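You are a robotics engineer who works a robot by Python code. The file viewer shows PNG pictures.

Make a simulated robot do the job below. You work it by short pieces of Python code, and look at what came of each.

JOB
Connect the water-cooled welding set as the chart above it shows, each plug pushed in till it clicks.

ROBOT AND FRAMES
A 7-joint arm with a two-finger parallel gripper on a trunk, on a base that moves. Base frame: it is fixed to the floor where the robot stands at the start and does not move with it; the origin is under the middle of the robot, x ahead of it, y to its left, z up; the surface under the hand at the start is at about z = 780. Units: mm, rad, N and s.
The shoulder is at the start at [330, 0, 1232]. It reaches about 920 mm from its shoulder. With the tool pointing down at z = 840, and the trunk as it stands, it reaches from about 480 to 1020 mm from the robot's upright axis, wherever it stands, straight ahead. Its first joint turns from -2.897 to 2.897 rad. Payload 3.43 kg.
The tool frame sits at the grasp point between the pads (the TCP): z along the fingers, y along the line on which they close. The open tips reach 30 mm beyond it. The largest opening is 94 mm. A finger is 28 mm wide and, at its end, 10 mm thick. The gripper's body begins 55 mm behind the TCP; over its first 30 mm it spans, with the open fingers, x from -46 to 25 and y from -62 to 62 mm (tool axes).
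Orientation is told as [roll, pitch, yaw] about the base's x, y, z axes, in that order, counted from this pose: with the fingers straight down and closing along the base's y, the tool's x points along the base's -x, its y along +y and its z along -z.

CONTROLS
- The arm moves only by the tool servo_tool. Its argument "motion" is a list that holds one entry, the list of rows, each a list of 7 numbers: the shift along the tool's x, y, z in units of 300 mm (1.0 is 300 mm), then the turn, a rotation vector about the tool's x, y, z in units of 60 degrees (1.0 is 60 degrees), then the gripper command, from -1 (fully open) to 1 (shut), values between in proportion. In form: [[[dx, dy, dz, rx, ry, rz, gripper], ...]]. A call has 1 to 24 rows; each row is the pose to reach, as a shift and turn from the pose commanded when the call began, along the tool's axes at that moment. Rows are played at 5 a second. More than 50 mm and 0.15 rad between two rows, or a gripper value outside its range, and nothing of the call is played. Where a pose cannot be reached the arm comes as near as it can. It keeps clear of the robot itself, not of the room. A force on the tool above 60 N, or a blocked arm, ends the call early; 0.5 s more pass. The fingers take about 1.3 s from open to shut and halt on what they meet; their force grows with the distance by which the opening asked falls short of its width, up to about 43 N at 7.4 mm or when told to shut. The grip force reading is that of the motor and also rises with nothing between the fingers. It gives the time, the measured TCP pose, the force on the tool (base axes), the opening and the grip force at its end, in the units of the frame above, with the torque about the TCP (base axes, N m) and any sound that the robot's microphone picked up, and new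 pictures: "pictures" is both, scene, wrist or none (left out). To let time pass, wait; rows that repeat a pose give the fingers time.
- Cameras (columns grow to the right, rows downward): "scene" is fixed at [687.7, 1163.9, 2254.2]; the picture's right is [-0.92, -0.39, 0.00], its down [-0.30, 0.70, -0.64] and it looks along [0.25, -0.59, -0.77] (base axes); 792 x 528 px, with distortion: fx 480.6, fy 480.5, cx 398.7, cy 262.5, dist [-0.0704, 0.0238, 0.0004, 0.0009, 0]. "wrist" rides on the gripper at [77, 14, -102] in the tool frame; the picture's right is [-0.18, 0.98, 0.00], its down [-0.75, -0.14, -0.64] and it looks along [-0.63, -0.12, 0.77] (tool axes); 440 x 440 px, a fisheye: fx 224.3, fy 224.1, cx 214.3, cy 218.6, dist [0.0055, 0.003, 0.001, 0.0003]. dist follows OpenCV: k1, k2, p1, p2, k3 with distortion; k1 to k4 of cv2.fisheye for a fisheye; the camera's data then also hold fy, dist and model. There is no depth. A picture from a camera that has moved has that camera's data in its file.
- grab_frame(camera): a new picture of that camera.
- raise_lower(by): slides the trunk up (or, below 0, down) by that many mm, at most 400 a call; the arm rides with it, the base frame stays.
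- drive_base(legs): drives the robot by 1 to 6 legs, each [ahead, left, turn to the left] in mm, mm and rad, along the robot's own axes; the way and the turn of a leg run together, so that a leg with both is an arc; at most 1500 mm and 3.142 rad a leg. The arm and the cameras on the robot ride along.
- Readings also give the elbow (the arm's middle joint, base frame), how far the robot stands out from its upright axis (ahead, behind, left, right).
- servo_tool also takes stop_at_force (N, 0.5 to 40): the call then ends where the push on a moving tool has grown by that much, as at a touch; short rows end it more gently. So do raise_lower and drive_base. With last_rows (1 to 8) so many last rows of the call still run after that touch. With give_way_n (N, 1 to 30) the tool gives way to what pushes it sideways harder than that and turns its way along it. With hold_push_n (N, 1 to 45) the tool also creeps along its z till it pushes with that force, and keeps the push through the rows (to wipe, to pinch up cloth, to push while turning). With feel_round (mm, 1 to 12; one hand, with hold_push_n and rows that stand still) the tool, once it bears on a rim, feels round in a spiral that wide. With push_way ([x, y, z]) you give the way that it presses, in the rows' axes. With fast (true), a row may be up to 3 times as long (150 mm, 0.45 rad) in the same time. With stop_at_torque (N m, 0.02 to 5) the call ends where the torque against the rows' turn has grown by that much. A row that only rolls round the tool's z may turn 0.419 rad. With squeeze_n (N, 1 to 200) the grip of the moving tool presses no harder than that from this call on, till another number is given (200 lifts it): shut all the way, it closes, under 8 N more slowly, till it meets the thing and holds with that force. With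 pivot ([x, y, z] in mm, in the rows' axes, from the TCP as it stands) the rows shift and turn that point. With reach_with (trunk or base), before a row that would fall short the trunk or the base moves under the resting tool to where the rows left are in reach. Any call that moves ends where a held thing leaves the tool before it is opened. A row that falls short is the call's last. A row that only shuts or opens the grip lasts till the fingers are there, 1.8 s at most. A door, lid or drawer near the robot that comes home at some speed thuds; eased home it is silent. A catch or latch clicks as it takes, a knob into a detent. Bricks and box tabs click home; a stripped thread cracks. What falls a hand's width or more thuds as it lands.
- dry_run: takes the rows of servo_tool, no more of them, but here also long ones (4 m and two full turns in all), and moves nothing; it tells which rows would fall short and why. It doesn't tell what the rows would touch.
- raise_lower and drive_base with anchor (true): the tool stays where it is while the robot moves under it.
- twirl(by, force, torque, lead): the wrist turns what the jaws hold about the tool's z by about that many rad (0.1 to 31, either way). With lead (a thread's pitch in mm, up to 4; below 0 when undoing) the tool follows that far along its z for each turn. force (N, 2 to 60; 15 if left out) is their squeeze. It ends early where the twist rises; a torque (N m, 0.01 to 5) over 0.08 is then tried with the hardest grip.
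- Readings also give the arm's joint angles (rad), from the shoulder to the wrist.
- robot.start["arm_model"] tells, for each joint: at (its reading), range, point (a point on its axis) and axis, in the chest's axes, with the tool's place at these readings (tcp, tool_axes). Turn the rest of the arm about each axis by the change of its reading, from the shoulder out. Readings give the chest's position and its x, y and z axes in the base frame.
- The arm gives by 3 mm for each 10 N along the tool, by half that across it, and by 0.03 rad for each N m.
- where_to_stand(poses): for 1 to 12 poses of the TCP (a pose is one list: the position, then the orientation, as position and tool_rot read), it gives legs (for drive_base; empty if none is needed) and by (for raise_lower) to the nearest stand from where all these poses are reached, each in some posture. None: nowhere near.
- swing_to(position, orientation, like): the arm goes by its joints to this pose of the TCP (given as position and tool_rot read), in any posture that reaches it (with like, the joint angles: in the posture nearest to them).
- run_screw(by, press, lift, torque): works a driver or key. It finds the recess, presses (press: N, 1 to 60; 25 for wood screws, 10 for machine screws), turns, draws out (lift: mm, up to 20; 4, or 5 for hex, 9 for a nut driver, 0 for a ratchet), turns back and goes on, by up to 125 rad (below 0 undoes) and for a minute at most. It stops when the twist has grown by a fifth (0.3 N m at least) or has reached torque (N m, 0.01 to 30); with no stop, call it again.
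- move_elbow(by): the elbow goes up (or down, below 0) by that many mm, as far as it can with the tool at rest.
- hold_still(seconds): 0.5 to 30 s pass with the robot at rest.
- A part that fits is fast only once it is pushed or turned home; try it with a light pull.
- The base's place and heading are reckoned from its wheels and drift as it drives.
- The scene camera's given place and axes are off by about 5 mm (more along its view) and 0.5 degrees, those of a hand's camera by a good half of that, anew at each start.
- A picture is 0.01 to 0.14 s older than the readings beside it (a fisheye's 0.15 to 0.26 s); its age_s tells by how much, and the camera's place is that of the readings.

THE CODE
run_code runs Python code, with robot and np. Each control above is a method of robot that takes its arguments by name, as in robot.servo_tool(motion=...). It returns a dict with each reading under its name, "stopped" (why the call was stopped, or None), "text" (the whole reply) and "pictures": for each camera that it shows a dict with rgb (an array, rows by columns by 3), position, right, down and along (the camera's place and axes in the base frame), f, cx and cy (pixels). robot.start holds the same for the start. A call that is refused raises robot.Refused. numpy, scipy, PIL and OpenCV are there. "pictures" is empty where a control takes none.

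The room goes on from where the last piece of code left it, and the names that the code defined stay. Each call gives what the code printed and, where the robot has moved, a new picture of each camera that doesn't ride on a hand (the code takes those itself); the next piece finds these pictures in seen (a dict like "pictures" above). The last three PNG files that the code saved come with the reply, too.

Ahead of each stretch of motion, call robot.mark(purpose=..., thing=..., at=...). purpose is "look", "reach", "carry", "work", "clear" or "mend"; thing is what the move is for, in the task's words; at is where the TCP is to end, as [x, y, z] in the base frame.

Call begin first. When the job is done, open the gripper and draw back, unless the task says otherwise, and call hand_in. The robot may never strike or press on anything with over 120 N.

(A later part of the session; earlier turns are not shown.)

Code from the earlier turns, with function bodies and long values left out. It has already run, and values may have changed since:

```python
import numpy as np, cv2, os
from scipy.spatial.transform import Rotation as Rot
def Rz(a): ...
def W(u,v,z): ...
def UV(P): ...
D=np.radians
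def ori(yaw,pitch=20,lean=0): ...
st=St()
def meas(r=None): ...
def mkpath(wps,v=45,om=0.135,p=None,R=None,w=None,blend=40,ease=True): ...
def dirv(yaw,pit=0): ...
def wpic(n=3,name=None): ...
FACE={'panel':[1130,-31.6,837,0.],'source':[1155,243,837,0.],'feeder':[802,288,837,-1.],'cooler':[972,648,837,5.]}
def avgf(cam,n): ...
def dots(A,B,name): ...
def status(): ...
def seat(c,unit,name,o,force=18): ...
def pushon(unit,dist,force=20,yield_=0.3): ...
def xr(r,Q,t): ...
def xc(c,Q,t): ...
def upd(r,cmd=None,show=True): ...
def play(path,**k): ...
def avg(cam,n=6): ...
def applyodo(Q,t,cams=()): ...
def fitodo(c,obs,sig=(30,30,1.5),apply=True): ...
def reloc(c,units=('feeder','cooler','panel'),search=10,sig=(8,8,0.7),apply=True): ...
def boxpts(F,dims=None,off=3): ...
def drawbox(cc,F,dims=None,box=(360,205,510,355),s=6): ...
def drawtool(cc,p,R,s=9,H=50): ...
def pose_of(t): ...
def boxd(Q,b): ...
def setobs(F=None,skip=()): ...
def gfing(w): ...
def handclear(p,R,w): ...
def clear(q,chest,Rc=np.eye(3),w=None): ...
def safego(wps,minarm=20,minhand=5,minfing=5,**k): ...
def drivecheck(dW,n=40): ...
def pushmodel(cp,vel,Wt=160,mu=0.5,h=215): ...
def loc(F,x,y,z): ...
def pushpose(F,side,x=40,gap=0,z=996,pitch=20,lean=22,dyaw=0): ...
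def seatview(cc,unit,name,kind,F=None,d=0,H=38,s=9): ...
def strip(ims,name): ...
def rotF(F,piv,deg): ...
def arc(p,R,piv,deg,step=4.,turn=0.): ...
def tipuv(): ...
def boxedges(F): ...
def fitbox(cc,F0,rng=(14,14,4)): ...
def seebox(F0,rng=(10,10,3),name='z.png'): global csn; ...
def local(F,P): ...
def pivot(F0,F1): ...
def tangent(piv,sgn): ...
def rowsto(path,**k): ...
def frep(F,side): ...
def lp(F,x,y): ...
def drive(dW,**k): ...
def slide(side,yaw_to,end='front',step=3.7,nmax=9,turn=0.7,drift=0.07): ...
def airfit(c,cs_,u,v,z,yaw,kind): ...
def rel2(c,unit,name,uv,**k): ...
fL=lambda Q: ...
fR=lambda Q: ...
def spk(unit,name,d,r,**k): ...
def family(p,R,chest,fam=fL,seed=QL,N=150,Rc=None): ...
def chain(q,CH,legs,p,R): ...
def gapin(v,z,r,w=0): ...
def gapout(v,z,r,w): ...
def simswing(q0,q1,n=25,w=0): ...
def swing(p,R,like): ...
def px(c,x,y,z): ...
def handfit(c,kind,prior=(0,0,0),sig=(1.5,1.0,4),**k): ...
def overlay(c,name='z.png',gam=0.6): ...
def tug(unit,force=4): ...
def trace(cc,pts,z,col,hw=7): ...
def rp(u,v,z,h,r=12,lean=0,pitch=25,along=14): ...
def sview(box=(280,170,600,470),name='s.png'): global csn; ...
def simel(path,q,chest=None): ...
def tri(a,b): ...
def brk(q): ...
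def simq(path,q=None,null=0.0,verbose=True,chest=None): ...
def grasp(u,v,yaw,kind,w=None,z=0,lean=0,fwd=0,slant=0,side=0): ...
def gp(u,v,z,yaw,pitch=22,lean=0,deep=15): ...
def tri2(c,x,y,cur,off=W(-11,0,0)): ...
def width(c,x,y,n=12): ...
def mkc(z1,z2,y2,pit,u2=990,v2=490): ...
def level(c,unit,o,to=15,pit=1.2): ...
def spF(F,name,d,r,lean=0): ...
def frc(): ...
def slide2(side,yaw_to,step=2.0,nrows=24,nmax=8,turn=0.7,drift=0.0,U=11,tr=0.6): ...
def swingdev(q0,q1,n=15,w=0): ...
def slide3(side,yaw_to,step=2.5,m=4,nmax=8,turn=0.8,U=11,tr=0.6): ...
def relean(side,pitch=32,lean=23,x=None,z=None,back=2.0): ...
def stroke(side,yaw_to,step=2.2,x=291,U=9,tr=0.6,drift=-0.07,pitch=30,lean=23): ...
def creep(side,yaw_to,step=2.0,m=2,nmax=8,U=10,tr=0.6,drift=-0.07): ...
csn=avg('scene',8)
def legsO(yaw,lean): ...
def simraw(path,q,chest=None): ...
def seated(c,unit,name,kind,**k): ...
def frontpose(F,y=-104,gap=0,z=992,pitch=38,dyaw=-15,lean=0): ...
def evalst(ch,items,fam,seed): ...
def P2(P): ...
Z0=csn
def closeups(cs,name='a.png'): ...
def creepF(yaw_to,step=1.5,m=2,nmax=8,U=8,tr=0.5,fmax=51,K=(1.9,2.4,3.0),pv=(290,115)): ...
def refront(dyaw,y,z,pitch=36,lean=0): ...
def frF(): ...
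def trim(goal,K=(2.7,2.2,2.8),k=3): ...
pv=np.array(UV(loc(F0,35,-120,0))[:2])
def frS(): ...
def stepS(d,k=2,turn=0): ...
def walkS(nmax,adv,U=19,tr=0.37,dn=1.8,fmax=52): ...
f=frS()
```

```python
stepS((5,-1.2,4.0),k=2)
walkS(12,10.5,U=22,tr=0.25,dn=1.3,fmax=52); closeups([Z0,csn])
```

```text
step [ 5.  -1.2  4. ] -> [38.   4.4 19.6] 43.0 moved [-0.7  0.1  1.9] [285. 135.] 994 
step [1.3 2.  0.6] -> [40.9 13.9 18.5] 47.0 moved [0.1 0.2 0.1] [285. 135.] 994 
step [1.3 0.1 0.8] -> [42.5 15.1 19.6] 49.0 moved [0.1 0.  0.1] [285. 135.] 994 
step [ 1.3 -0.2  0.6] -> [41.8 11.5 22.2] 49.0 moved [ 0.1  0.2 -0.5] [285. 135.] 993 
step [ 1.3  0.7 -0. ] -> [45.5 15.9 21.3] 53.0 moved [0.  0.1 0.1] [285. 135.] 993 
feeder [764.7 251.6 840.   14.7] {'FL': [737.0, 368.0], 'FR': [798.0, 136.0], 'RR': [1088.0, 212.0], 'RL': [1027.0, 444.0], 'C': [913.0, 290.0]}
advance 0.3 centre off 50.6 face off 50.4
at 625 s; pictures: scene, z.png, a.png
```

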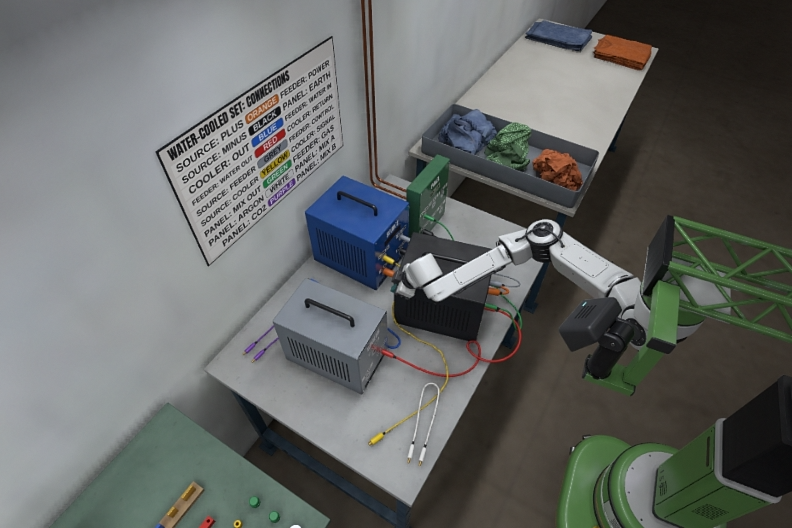

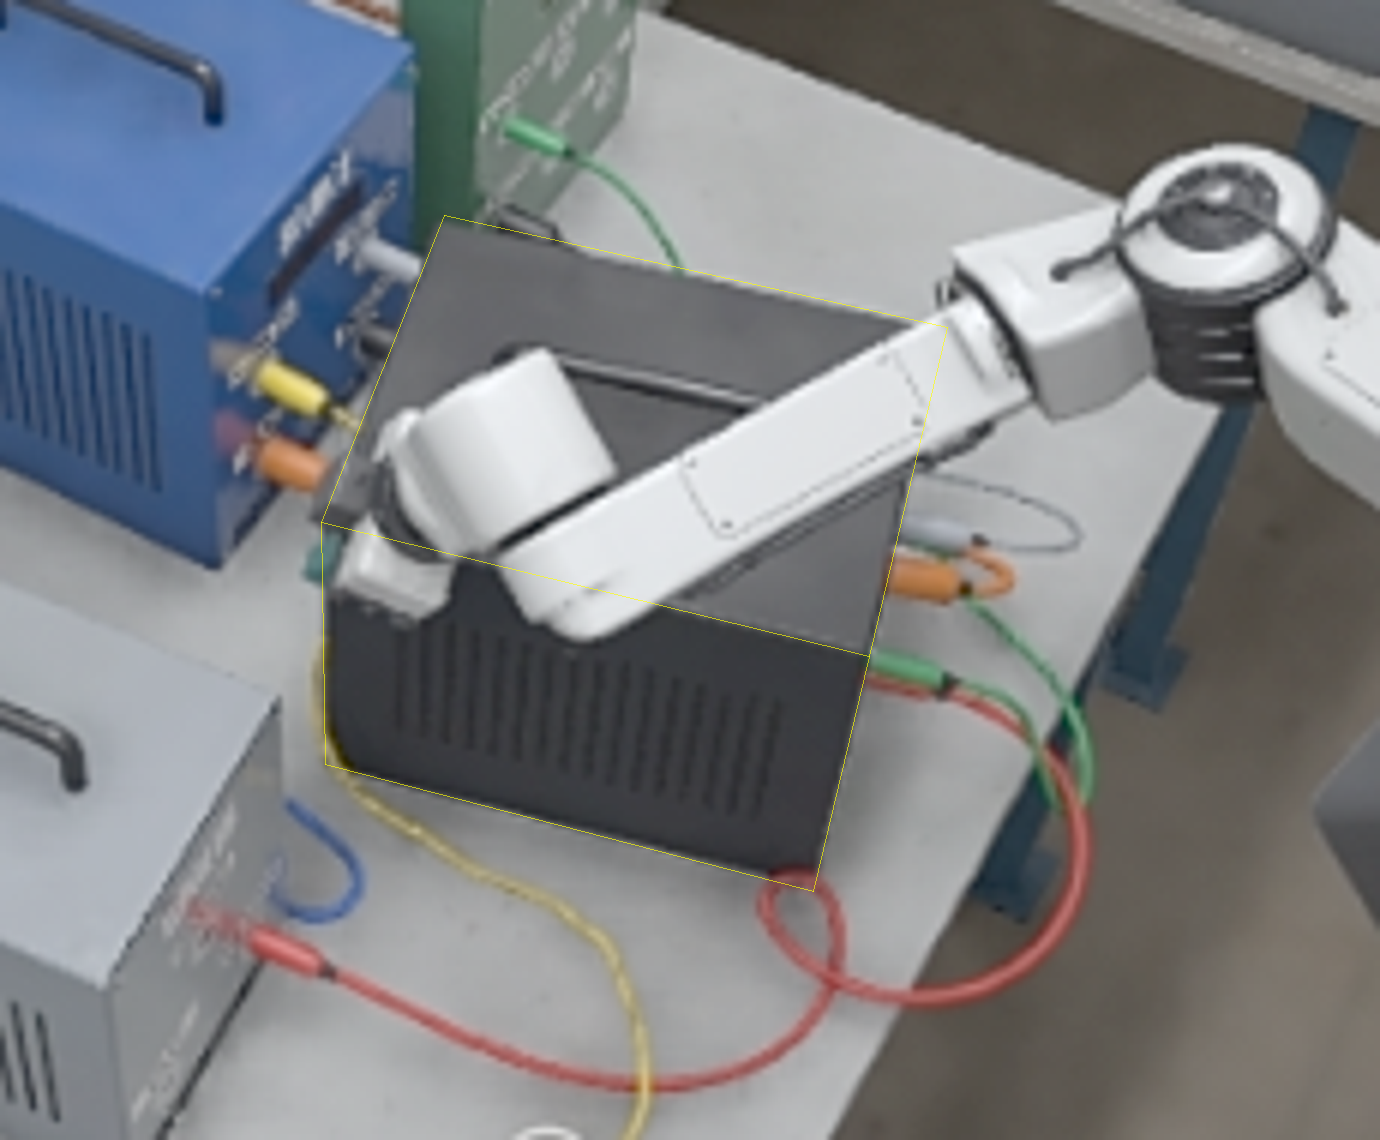

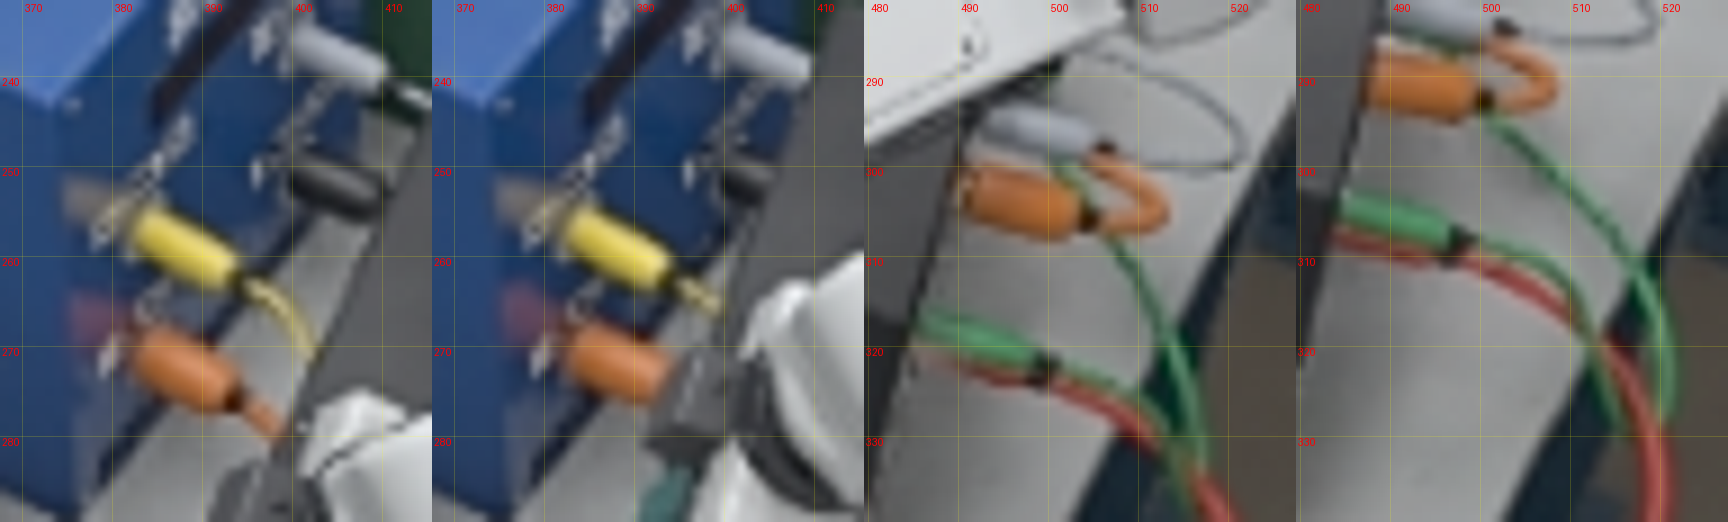

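```python
F=FACE['feeder']; f=frS(); n=-dirv(F[3]+90); t=dirv(F[3])
robot.mark(purpose='clear',thing='feeder',at=[float(x) for x in meas()[0]-n*15])
# commanded pose lies deeper than the measured one: go back to the measured pose, then 12 mm off the wall
pm,Rm=meas(); print(UV(st.p-pm).round(1),np.degrees(Rot.from_matrix(st.R@Rm.T).magnitude()))
rows=[(st.p+(pm-st.p)*0.55,st.R,0),(pm-n*3,Rm,0),(pm-n*14+[0,0,4],Rm,0)]
r=rowsto(rows); status(); st.p,st.R=meas()
pf,Rf=frontpose(F,y=-98,gap=12,z=987,pitch=36,dyaw=-15)
wps=[(st.p+W(-25,5,80),ori(14,30,-18),0),(W(820,300,1130),ori(8,33,-5),0),(pf+W(-12,0,75),Rf,0),(pf,Rf,0)]
path=mkpath(wps,v=42,blend=25); q=simq(path)
Fb=rotF(F,np.array(UV(loc(F,303,65,0))[:2]),2.7); setobs(Fb); pf2,Rf2=frontpose(Fb,y=98,gap=0,z=987,pitch=36,dyaw=15)
p2=mkpath([(pf+W(-20,0,10),Rf,0),(pf2+W(-25,0,10),Rf2,0),(pf2,Rf2,0)],p=pf,R=Rf,w=0); q2=simq(p2,q=q); setobs()
```

```text
[ 11.8 -24.6  11.2] 3.9977811122647755
t626.5 S [1024.5  474.   998.7] F [ 0.3 -0.4 -0.5] M [-0.02  0.04  0.02] w 0.0 0.1 q [ 0.75  1.4  -1.87  1.56  0.84 -1.13  0.87] elb [ 640.  272. 1271.] sh [ 322.  452. 1348.] clr (138, 'fore', 'feeder') |  ['stops so far: 6, the hardest at 76 N']
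15 rows; end q [ 1.87  1.3  -1.97  2.09  0.77 -0.82  0.62] elb [ 297.   97. 1236.] arm (153, 'feeder', 'fore', 0) hand (41, 'feeder', 'body', 14) fing (10, 'feeder', 14) margin (0.29, 'j4', 8) err 0.0
7 rows; end q [ 1.78  1.38 -2.11  2.34  0.83 -0.73  0.36] elb [ 326.   90. 1258.] arm (168, 'feeder', 'wristax', 6) hand (34, 'feeder', 'body', 6) fing (-2, 'feeder', 6) margin (0.18, 'j4', 5) err 0.0
at 627 s; pictures: scene
```

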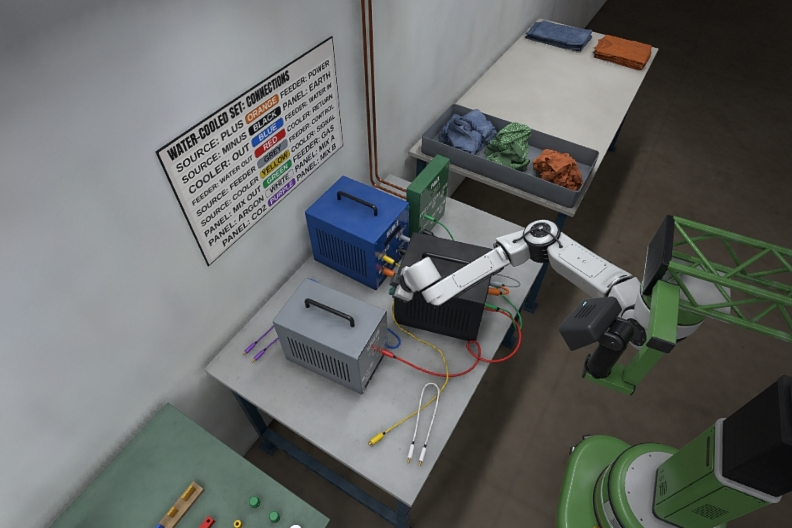

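```python
def frontsteps(sg,ddeg,nmax=10,step=1.3,U=16,tr=0.33,fmax=49,K=(2.3,2.2,2.8)):
    "sg=+1: right corner, turns CCW; sg=-1: left corner, turns CW"
    F=FACE['feeder']; th0=F[3]; upv=np.array([0,0,1.]); pv_=(303,65*sg); piv=np.array(UV(loc(F,*pv_,0))[:2])
    def ax(F): return dirv(F[3]),-sg*dirv(F[3]+90)
    def fr(F): f=-np.array(st.r['contact_force']); n,t=ax(F); return np.array([f@n,f@t,f[2]])
    tl=None
    for i in range(nmax):
        rem=ddeg-(F[3]-th0)*sg
        if rem<0.25: break
        f=fr(F); f0=np.linalg.norm(f); n,t=ax(F); t0=tipuv(); rad=np.linalg.norm(t0[:2]-piv); load=f0<33
        if load:
            g=min(34,f[0]+20); d=np.clip((np.array([g,g*tr,U*g/40])-f)/K,[0,-3,-3],[9,5,3.5]); dp=n*d[0]+t*d[1]+upv*d[2]; k=int(np.ceil(np.linalg.norm(dp)/3.5)); rows=[(st.p+dp*(j+1)/k,st.R,0) for j in range(k)]
        else:
            if tl is None: tl=t0; Fl=F
            cor=t*np.clip((tr*f[0]-f[1])/K[1]*0.6,-2.5,1.2)+upv*np.clip((U-f[2])/K[2]*0.5,-2,1.5 if t0[2]<1000 else 0); ar=arc(st.p,st.R,piv,sg*np.degrees(2*step/rad),step,turn=1.0)
            rows=[(p+cor*(j+1)/len(ar),R,0) for j,(p,R,w) in enumerate(ar)]
        r=rowsto(rows); mv=tipuv()-t0
        if not load: F=rotF(Fl,piv,sg*np.degrees(max(0,UV(n)[:2]@(tipuv()-tl)[:2])/160))
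        print('  t',r['time_s'],'n,t,up',fr(F).round(1),'|F|',np.linalg.norm(fr(F)).round(),'moved',np.round([UV(n)@mv,UV(t)@mv,mv[2]],1),'tip',local(F,tipuv()).round(),round(tipuv()[2]),'th',round(F[3],1),(r['stopped'] or '')[:70])
        if r['stopped'] or abs(local(F,tipuv())[1])>111 or tipuv()[2]>1006 or np.linalg.norm(fr(F))>fmax: break
    FACE['feeder']=F=seebox(F,rng=(6,6,2)); setobs()
    print('tip',local(F,tipuv()).round(),'centre off',np.linalg.norm(boxpts(F)['C']-[960.8,274.8]).round(1),'face off',np.linalg.norm(np.array(F[:2])-[807.8,277.6]).round(1))
F=FACE['feeder']; pf2,Rf2=frontpose(F,y=100,gap=12,z=987,pitch=36,dyaw=15)
robot.mark(purpose='reach',thing='front left corner of the feeder, to slide it back to its place',at=[float(x) for x in pf2])
wps=[(st.p+W(-30,15,50),ori(16,30,-20),0),(W(790,440,1080),ori(24,34,-8),0),(pf2+W(-15,10,45),Rf2,0),(pf2,Rf2,0)]
path=mkpath(wps,v=42,blend=25); q=simq(path)
if st.sim[0]>50 and st.sim[1]>15 and st.sim[3]<3 and st.sim[2]>0.1 and st.sim[4]>8:
    r=play(path); c=wpic(2,'b.png')
```

```text
12 rows; end q [ 1.83  1.3  -2.13  2.4   0.73 -0.83  0.42] elb [ 309.   98. 1231.] arm (150, 'feeder', 'fore', 0) hand (41, 'feeder', 'body', 11) fing (10, 'feeder', 11) margin (0.06, 'j4', 9) err 0.0
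at 627 s; pictures: none, as the robot has not moved
```

```python
wps=[(st.p+W(-40,20,35),ori(16,30,-20),0),(W(790,445,1045),ori(24,32,-8),0),(pf2+W(-8,45,12),ori(29,34,-2),0),(pf2+W(-4,12,2),Rf2,0),(pf2,Rf2,0)]
path=mkpath(wps,v=42,blend=15); q=simq(path)
if st.sim[0]>50 and st.sim[1]>15 and st.sim[3]<3 and st.sim[2]>0.1 and st.sim[4]>7:
    r=play(path); c=wpic(2,'b.png')
```

```text
11 rows; end q [ 1.81  1.34 -2.15  2.4   0.71 -0.79  0.46] elb [ 315.   94. 1244.] arm (146, 'feeder', 'fore', 0) hand (33, 'feeder', 'body', 7) fing (6, 'feeder', 9) margin (0.08, 'j4', 8) err 0.0
at 627 s; pictures: none, as the robot has not moved
```

```python
wps=[(st.p+W(-40,20,35),ori(18,30,-20),0),(W(790,445,1040),ori(28,32,-6),0),(pf2+W(-12,45,8),ori(31,33,0),0),(pf2+W(-6,12,1),Rf2,0),(pf2,Rf2,0)]
path=mkpath(wps,v=42,blend=15); q=simq(path)
assert st.sim[0]>50 and st.sim[1]>15 and st.sim[3]<3 and st.sim[2]>0.05 and st.sim[4]>7
r=play(path); c=wpic(2,'b.png'); n=dirv(F[3])
robot.mark(purpose='work',thing='slide the feeder back to its place',at=[float(x) for x in pf2+n*20+dirv(F[3]+90)*15])
r=play([(st.p+n*d,st.R,0) for d in (3,5,7,9,11,13,15,17,19,21)],stop_at_force=5)
print(local(F,tipuv()).round(1),tipuv()[2])
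if r['stopped']: frontsteps(-1,2.4,nmax=11); closeups([Z0,csn])
```

```text
11 rows; end q [ 1.82  1.32 -2.14  2.4   0.72 -0.82  0.44] elb [ 311.   97. 1236.] arm (146, 'feeder', 'fore', 0) hand (27, 'feeder', 'body', 7) fing (9, 'feeder', 9) margin (0.09, 'j4', 8) err 0.0
t629.7 S [734.6 349.2 992.9] F [ 0.6 -0.4  1.4] M [-0.02  0.03  0.02] w 0.0 0.0 q [ 1.75  1.46 -2.22  2.38  0.64 -0.67  0.61] elb [ 333.   84. 1282.] sh [ 322.  452. 1348.] clr (177, 'wristax', 'feeder') |  ['stops so far: 6, the hardest at 76 N']
t631.3 S [739.  352.  992.4] F [-0.8 -0.   1.5] M [-0.01 -0.03 -0.03] w 0.0 0.1 q [ 1.74  1.45 -2.21  2.38  0.64 -0.68  0.61] elb [ 340.   86. 1282.] sh [ 322.  452. 1348.] clr (173, 'wristax', 'feeder') | stopped in row 6: the force on the tool changed by as much as was asked; th ['stops so far: 6, the hardest at 76 N']
[-19.9  98.9] 987.659186871047
  t 632.2 n,t,up [22.2  4.3  3.8] |F| 23.0 moved [ 0.1 -0.1  1. ] tip [-20.  99.] 989 th 14.7 
  t 632.8 n,t,up [35.2  9.5  8.6] |F| 37.0 moved [1.  1.4 0.5] tip [-19. 100.] 989 th 14.7 
  t 633.5 n,t,up [35.2 13.5 10.6] |F| 39.0 moved [-0.5 -1.5 -0.4] tip [-19.  99.] 989 th 14.7 
  t 633.9 n,t,up [37.6 16.2 14.2] |F| 43.0 moved [0.1 0.1 0.1] tip [-19.  99.] 989 th 14.7 
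  t 634.7 n,t,up [43.5 14.1 14.7] |F| 48.0 moved [2.  5.  0.5] tip [-19. 101.] 989 th 14.1 
  t 635.4 n,t,up [44.1 13.8 11.3] |F| 48.0 moved [ 0.   1.4 -0.4] tip [-19. 102.] 989 th 14.1 
  t 636.2 n,t,up [40.3 12.3 17.3] |F| 46.0 moved [1.8 3.4 1.2] tip [-19. 102.] 990 th 13.4 
  t 637.2 n,t,up [41.7  9.4 17.2] |F| 46.0 moved [ 0.4  4.1 -0.6] tip [-19. 105.] 989 th 13.3 
  t 637.9 n,t,up [41.2 11.  15.1] |F| 45.0 moved [1.7 2.1 1.4] tip [-19. 104.] 991 th 12.7 
  t 638.6 n,t,up [44.  14.  11.2] |F| 48.0 moved [ 0.1  1.9 -0.5] tip [-19. 106.] 990 th 12.7 
  t 639.5 n,t,up [44.7 12.7 12.9] |F| 48.0 moved [ 3.4  4.8 -1.2] tip [-19. 104.] 989 th 11.5 
feeder [762.2 273.2 840.   11.1] {'FL': [742.0, 392.0], 'FR': [788.0, 156.0], 'RR': [1083.0, 214.0], 'RL': [1037.0, 449.0], 'C': [912.0, 303.0]}
tip [-19.  99.] centre off 55.8 face off 45.8
at 639 s; pictures: scene, b.png, z.png, a.png
```

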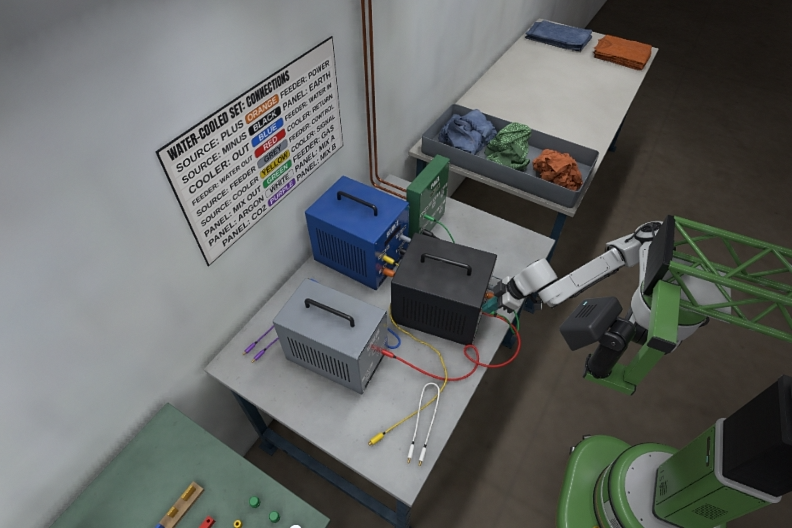

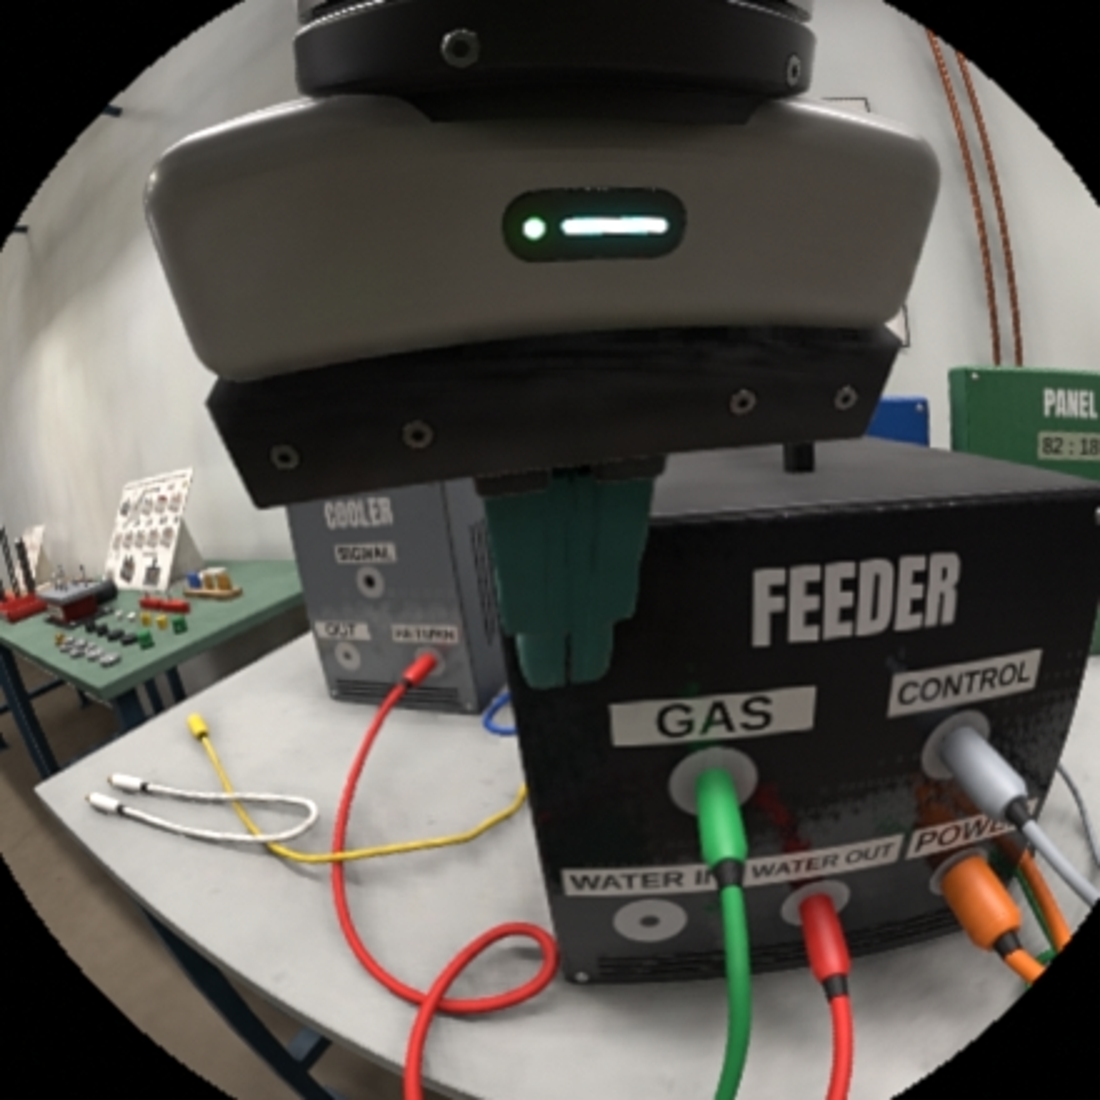

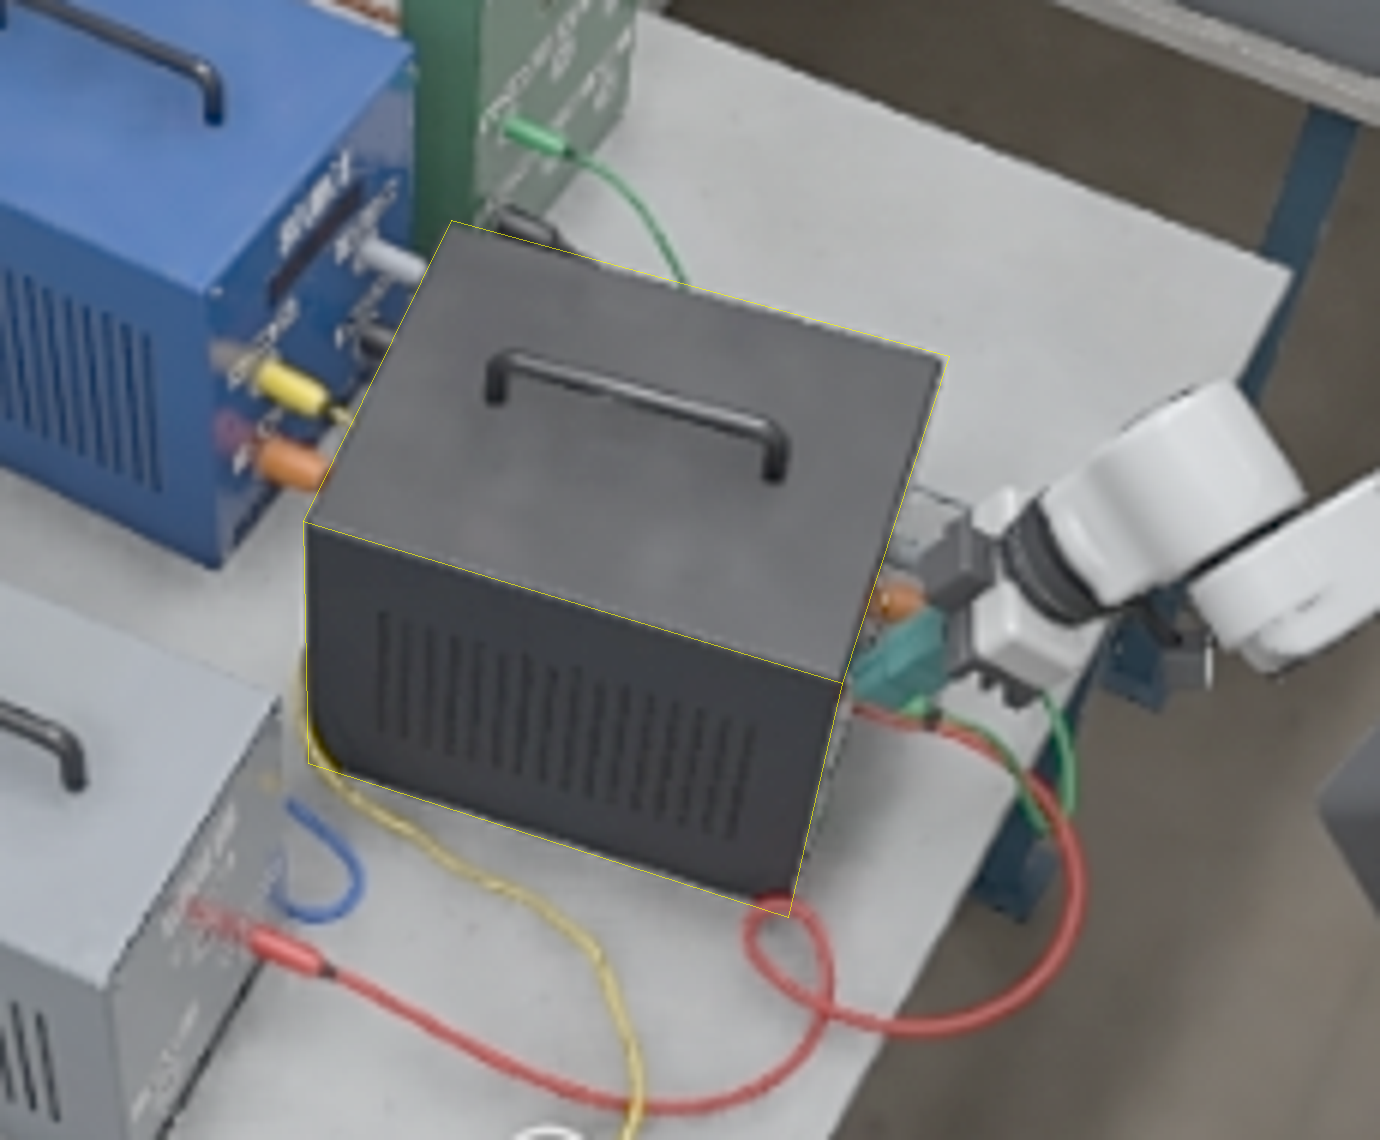

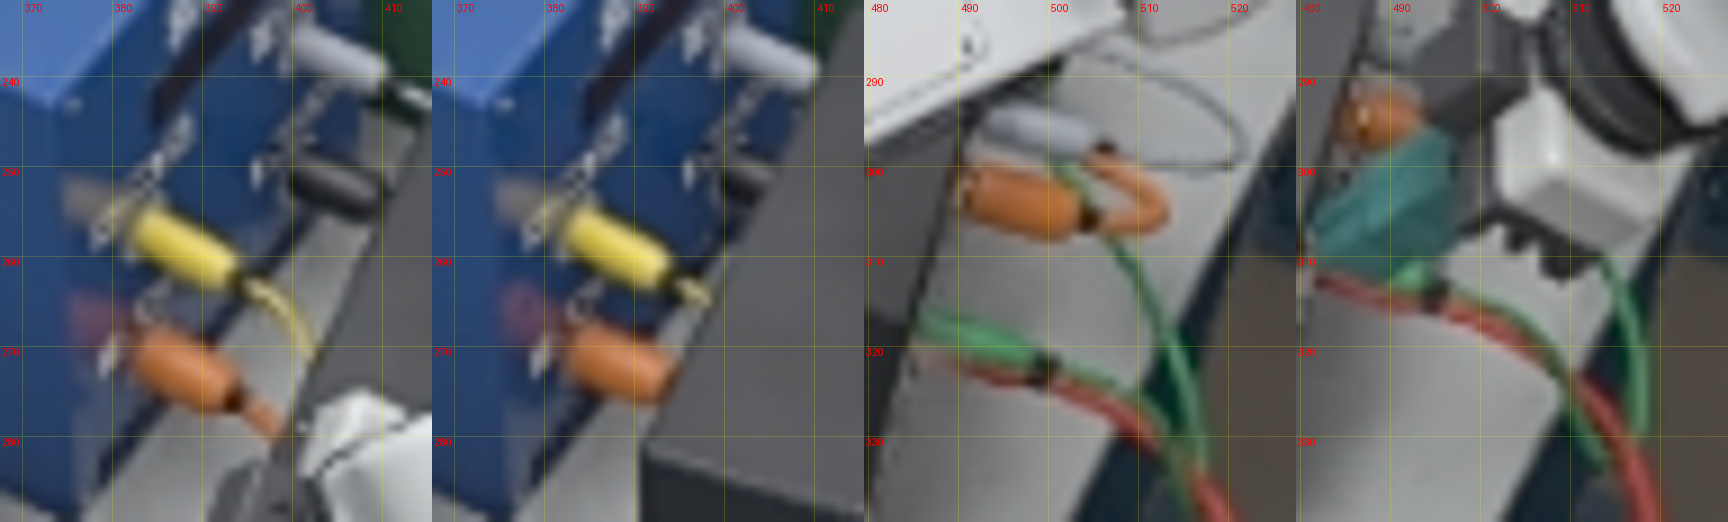

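```python
F=FACE['feeder']; n=dirv(F[3]); pm,Rm=meas()
pf,Rf=frontpose(F,y=-99,gap=11,z=987,pitch=36,dyaw=-15)
robot.mark(purpose='reach',thing='front right corner of the feeder, to slide it back to its place',at=[float(x) for x in pf])
rows=[(st.p+(pm-st.p)*0.55,st.R,0),(pm-n*4,Rm,0)]
rows+=mkpath([(pm-n*16-dirv(F[3]+90)*15+[0,0,4],Rm,0),(pf-n*8+dirv(F[3]+90)*20+[0,0,2],Rf,0),(pf,Rf,0)],p=rows[-1][0],R=Rm,w=0,v=38,blend=10)
simq(rows[2:]); assert st.sim[0]>50 and st.sim[1]>15 and st.sim[3]<3 and st.sim[4]>5
r=rowsto(rows); status(); c=wpic(3,'b.png')
robot.mark(purpose='work',thing='slide the feeder back to its place',at=[float(x) for x in pf+n*25-dirv(F[3]+90)*25])
r=play([(st.p+n*d,st.R,0) for d in (3,5,7,9,11,13,15,17,19,21)],stop_at_force=5)
print(local(F,tipuv()).round(1),tipuv()[2])
if r['stopped']: frontsteps(1,4.2,nmax=15,fmax=50); closeups([Z0,csn])
```

```text
7 rows; end q [ 1.88  1.26 -1.99  2.15  0.66 -0.91  0.76] elb [ 293.  102. 1221.] arm (175, 'feeder', 'wristax', 6) hand (41, 'feeder', 'body', 6) fing (9, 'feeder', 6) margin (0.13, 'j4', 0) err 0.0
t642.3 S [780.4 171.5 988.7] F [-0.3 -0.7 -0.3] M [-0.    0.03  0.  ] w 0.1 0.0 q [ 1.85  1.36 -2.06  2.14  0.63 -0.82  0.86] elb [ 304.   89. 1252.] sh [ 323.  452. 1347.] clr (173, 'wristax', 'feeder') |  ['stops so far: 6, the hardest at 76 N']
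t643.7 S [783.9 170.1 989.7] F [-1.   0.9  0.2] M [-0.01  0.04 -0.02] w 0.1 0.0 q [ 1.83  1.36 -2.05  2.14  0.64 -0.82  0.86] elb [ 307.   93. 1251.] sh [ 323.  452. 1347.] clr (170, 'wristax', 'feeder') | stopped in row 5: the force on the tool changed by as much as was asked; th ['stops so far: 6, the hardest at 76 N']
[ -19.  -100.8] 984.9711550726144
  t 644.4 n,t,up [18.7  5.3  6.3] |F| 20.0 moved [-0.5 -0.7 -0.5] tip [ -20. -100.] 984 th 11.1 
  t 645.2 n,t,up [37.1 12.7 10.5] |F| 41.0 moved [ 0.5 -0.4  0.8] tip [ -19. -100.] 985 th 11.1 
  t 645.8 n,t,up [40.4 15.3 10.2] |F| 44.0 moved [-0.   0.3  0. ] tip [ -19. -100.] 985 th 11.1 
  t 646.7 n,t,up [47.8 19.6  6.5] |F| 52.0 moved [0.6 2.3 1.1] tip [ -19. -101.] 986 th 11.3 
feeder [762.9 271.5 840.   11.5] {'FL': [742.0, 390.0], 'FR': [790.0, 154.0], 'RR': [1084.0, 214.0], 'RL': [1036.0, 449.0], 'C': [913.0, 302.0]}
tip [ -20. -100.] centre off 55.1 face off 45.3
at 647 s; pictures: scene, b.png, z.png, a.png
```

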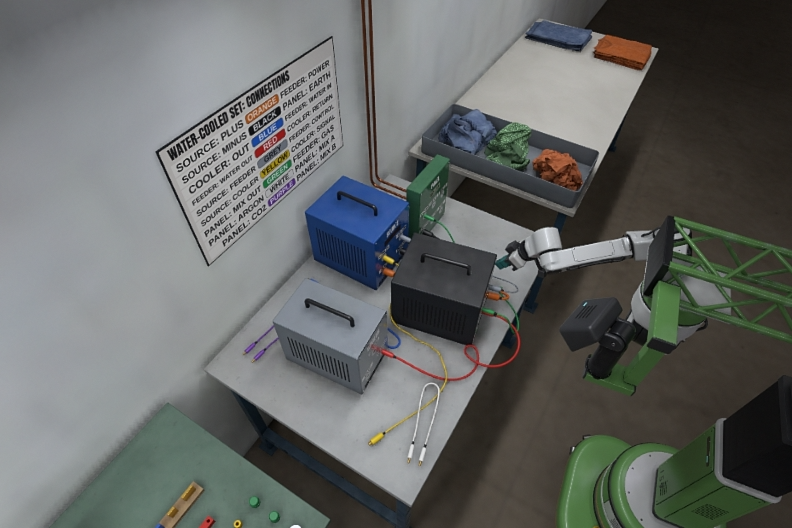

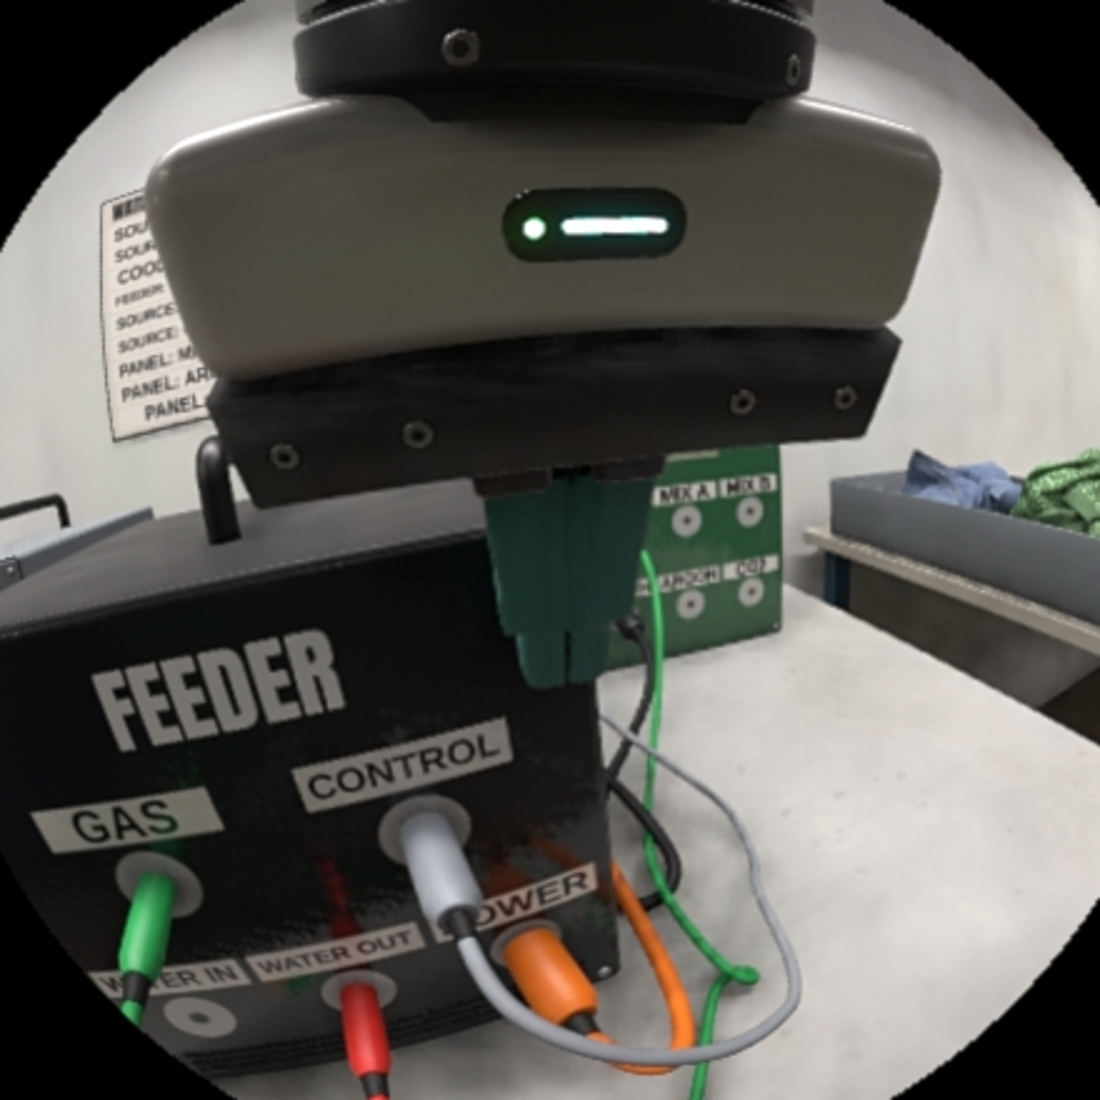

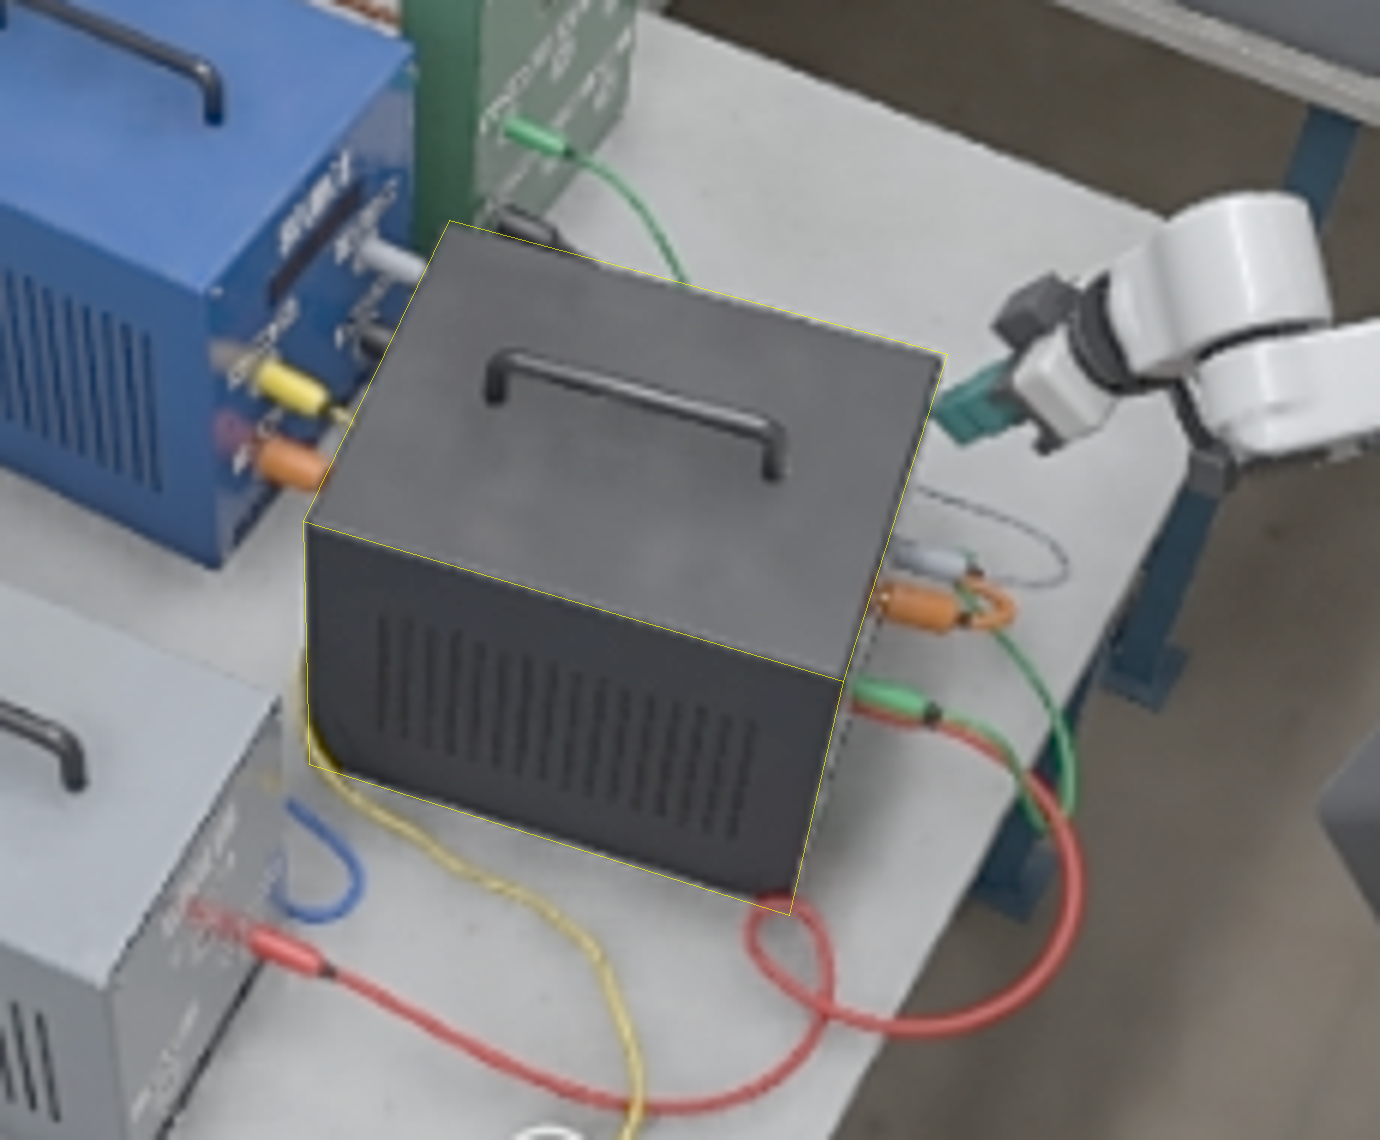

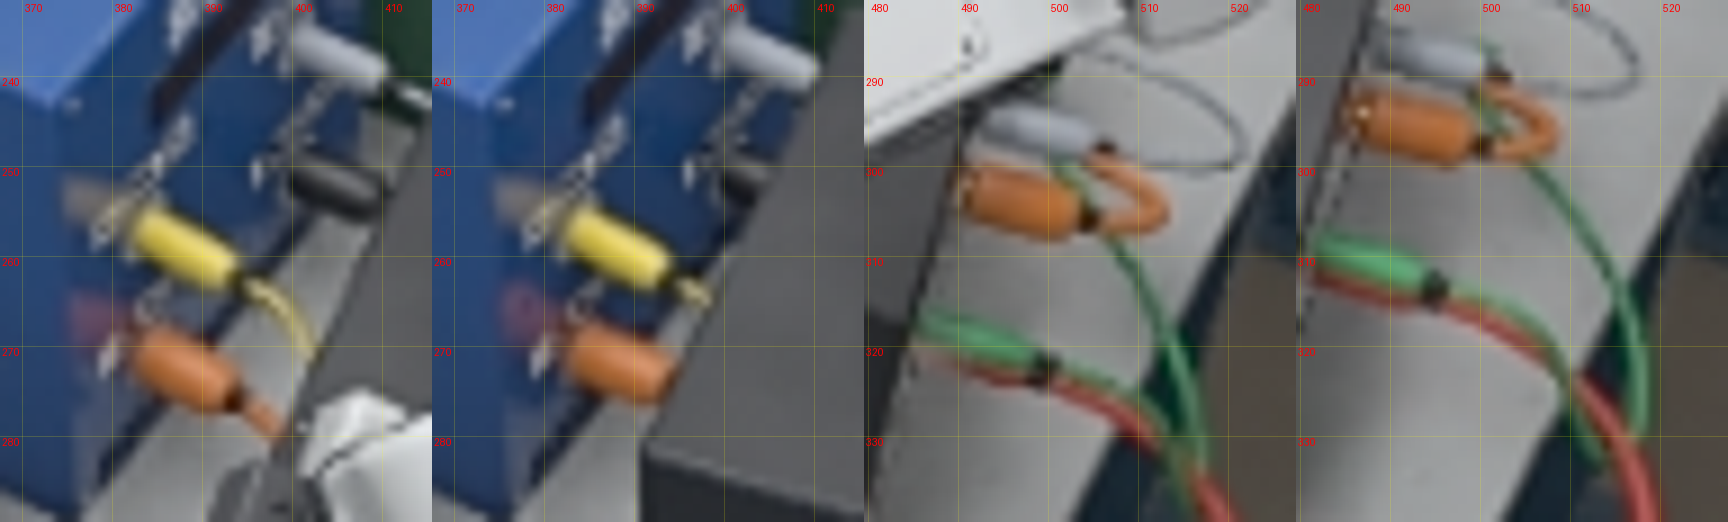

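```python
trim((42,15,16),K=(3.0,2.2,2.6),k=2)
if not st.r['stopped']: frontsteps(1,3.9,nmax=13,step=1.1,U=17,fmax=51); closeups([Z0,csn])
```

```text
trim [-1.9 -2.1  3.7] -> [34.3 12.2 22.3] 43.0 moved [0.1 0.  0.1] 
  t 647.9 n,t,up [36.9 16.  20. ] |F| 45.0 moved [0.  0.4 0. ] tip [ -19. -101.] 987 th 11.5 
  t 648.5 n,t,up [41.9 18.2 13.8] |F| 48.0 moved [ 1.2 -0.6 -0.8] tip [-19. -98.] 986 th 11.9 
  t 649.3 n,t,up [40.7 14.1 16.8] |F| 46.0 moved [-0.3  2.7  0.9] tip [ -19. -101.] 987 th 11.8 
  t 650.2 n,t,up [ 7.8  2.  -5. ] |F| 9.0 moved [0.1 0.  0. ] tip [ -19. -101.] 987 th 11.8 stopped in row 2: the force on the tool passed its limit at 82 N (the 
feeder [764.  268.3 840.   12.1] {'FL': [742.0, 386.0], 'FR': [792.0, 152.0], 'RR': [1085.0, 214.0], 'RL': [1035.0, 449.0], 'C': [914.0, 300.0]}
tip [-20. -99.] centre off 53.7 face off 44.8
at 650 s; hardest force stop 82 N; pictures: scene, z.png, a.png
```

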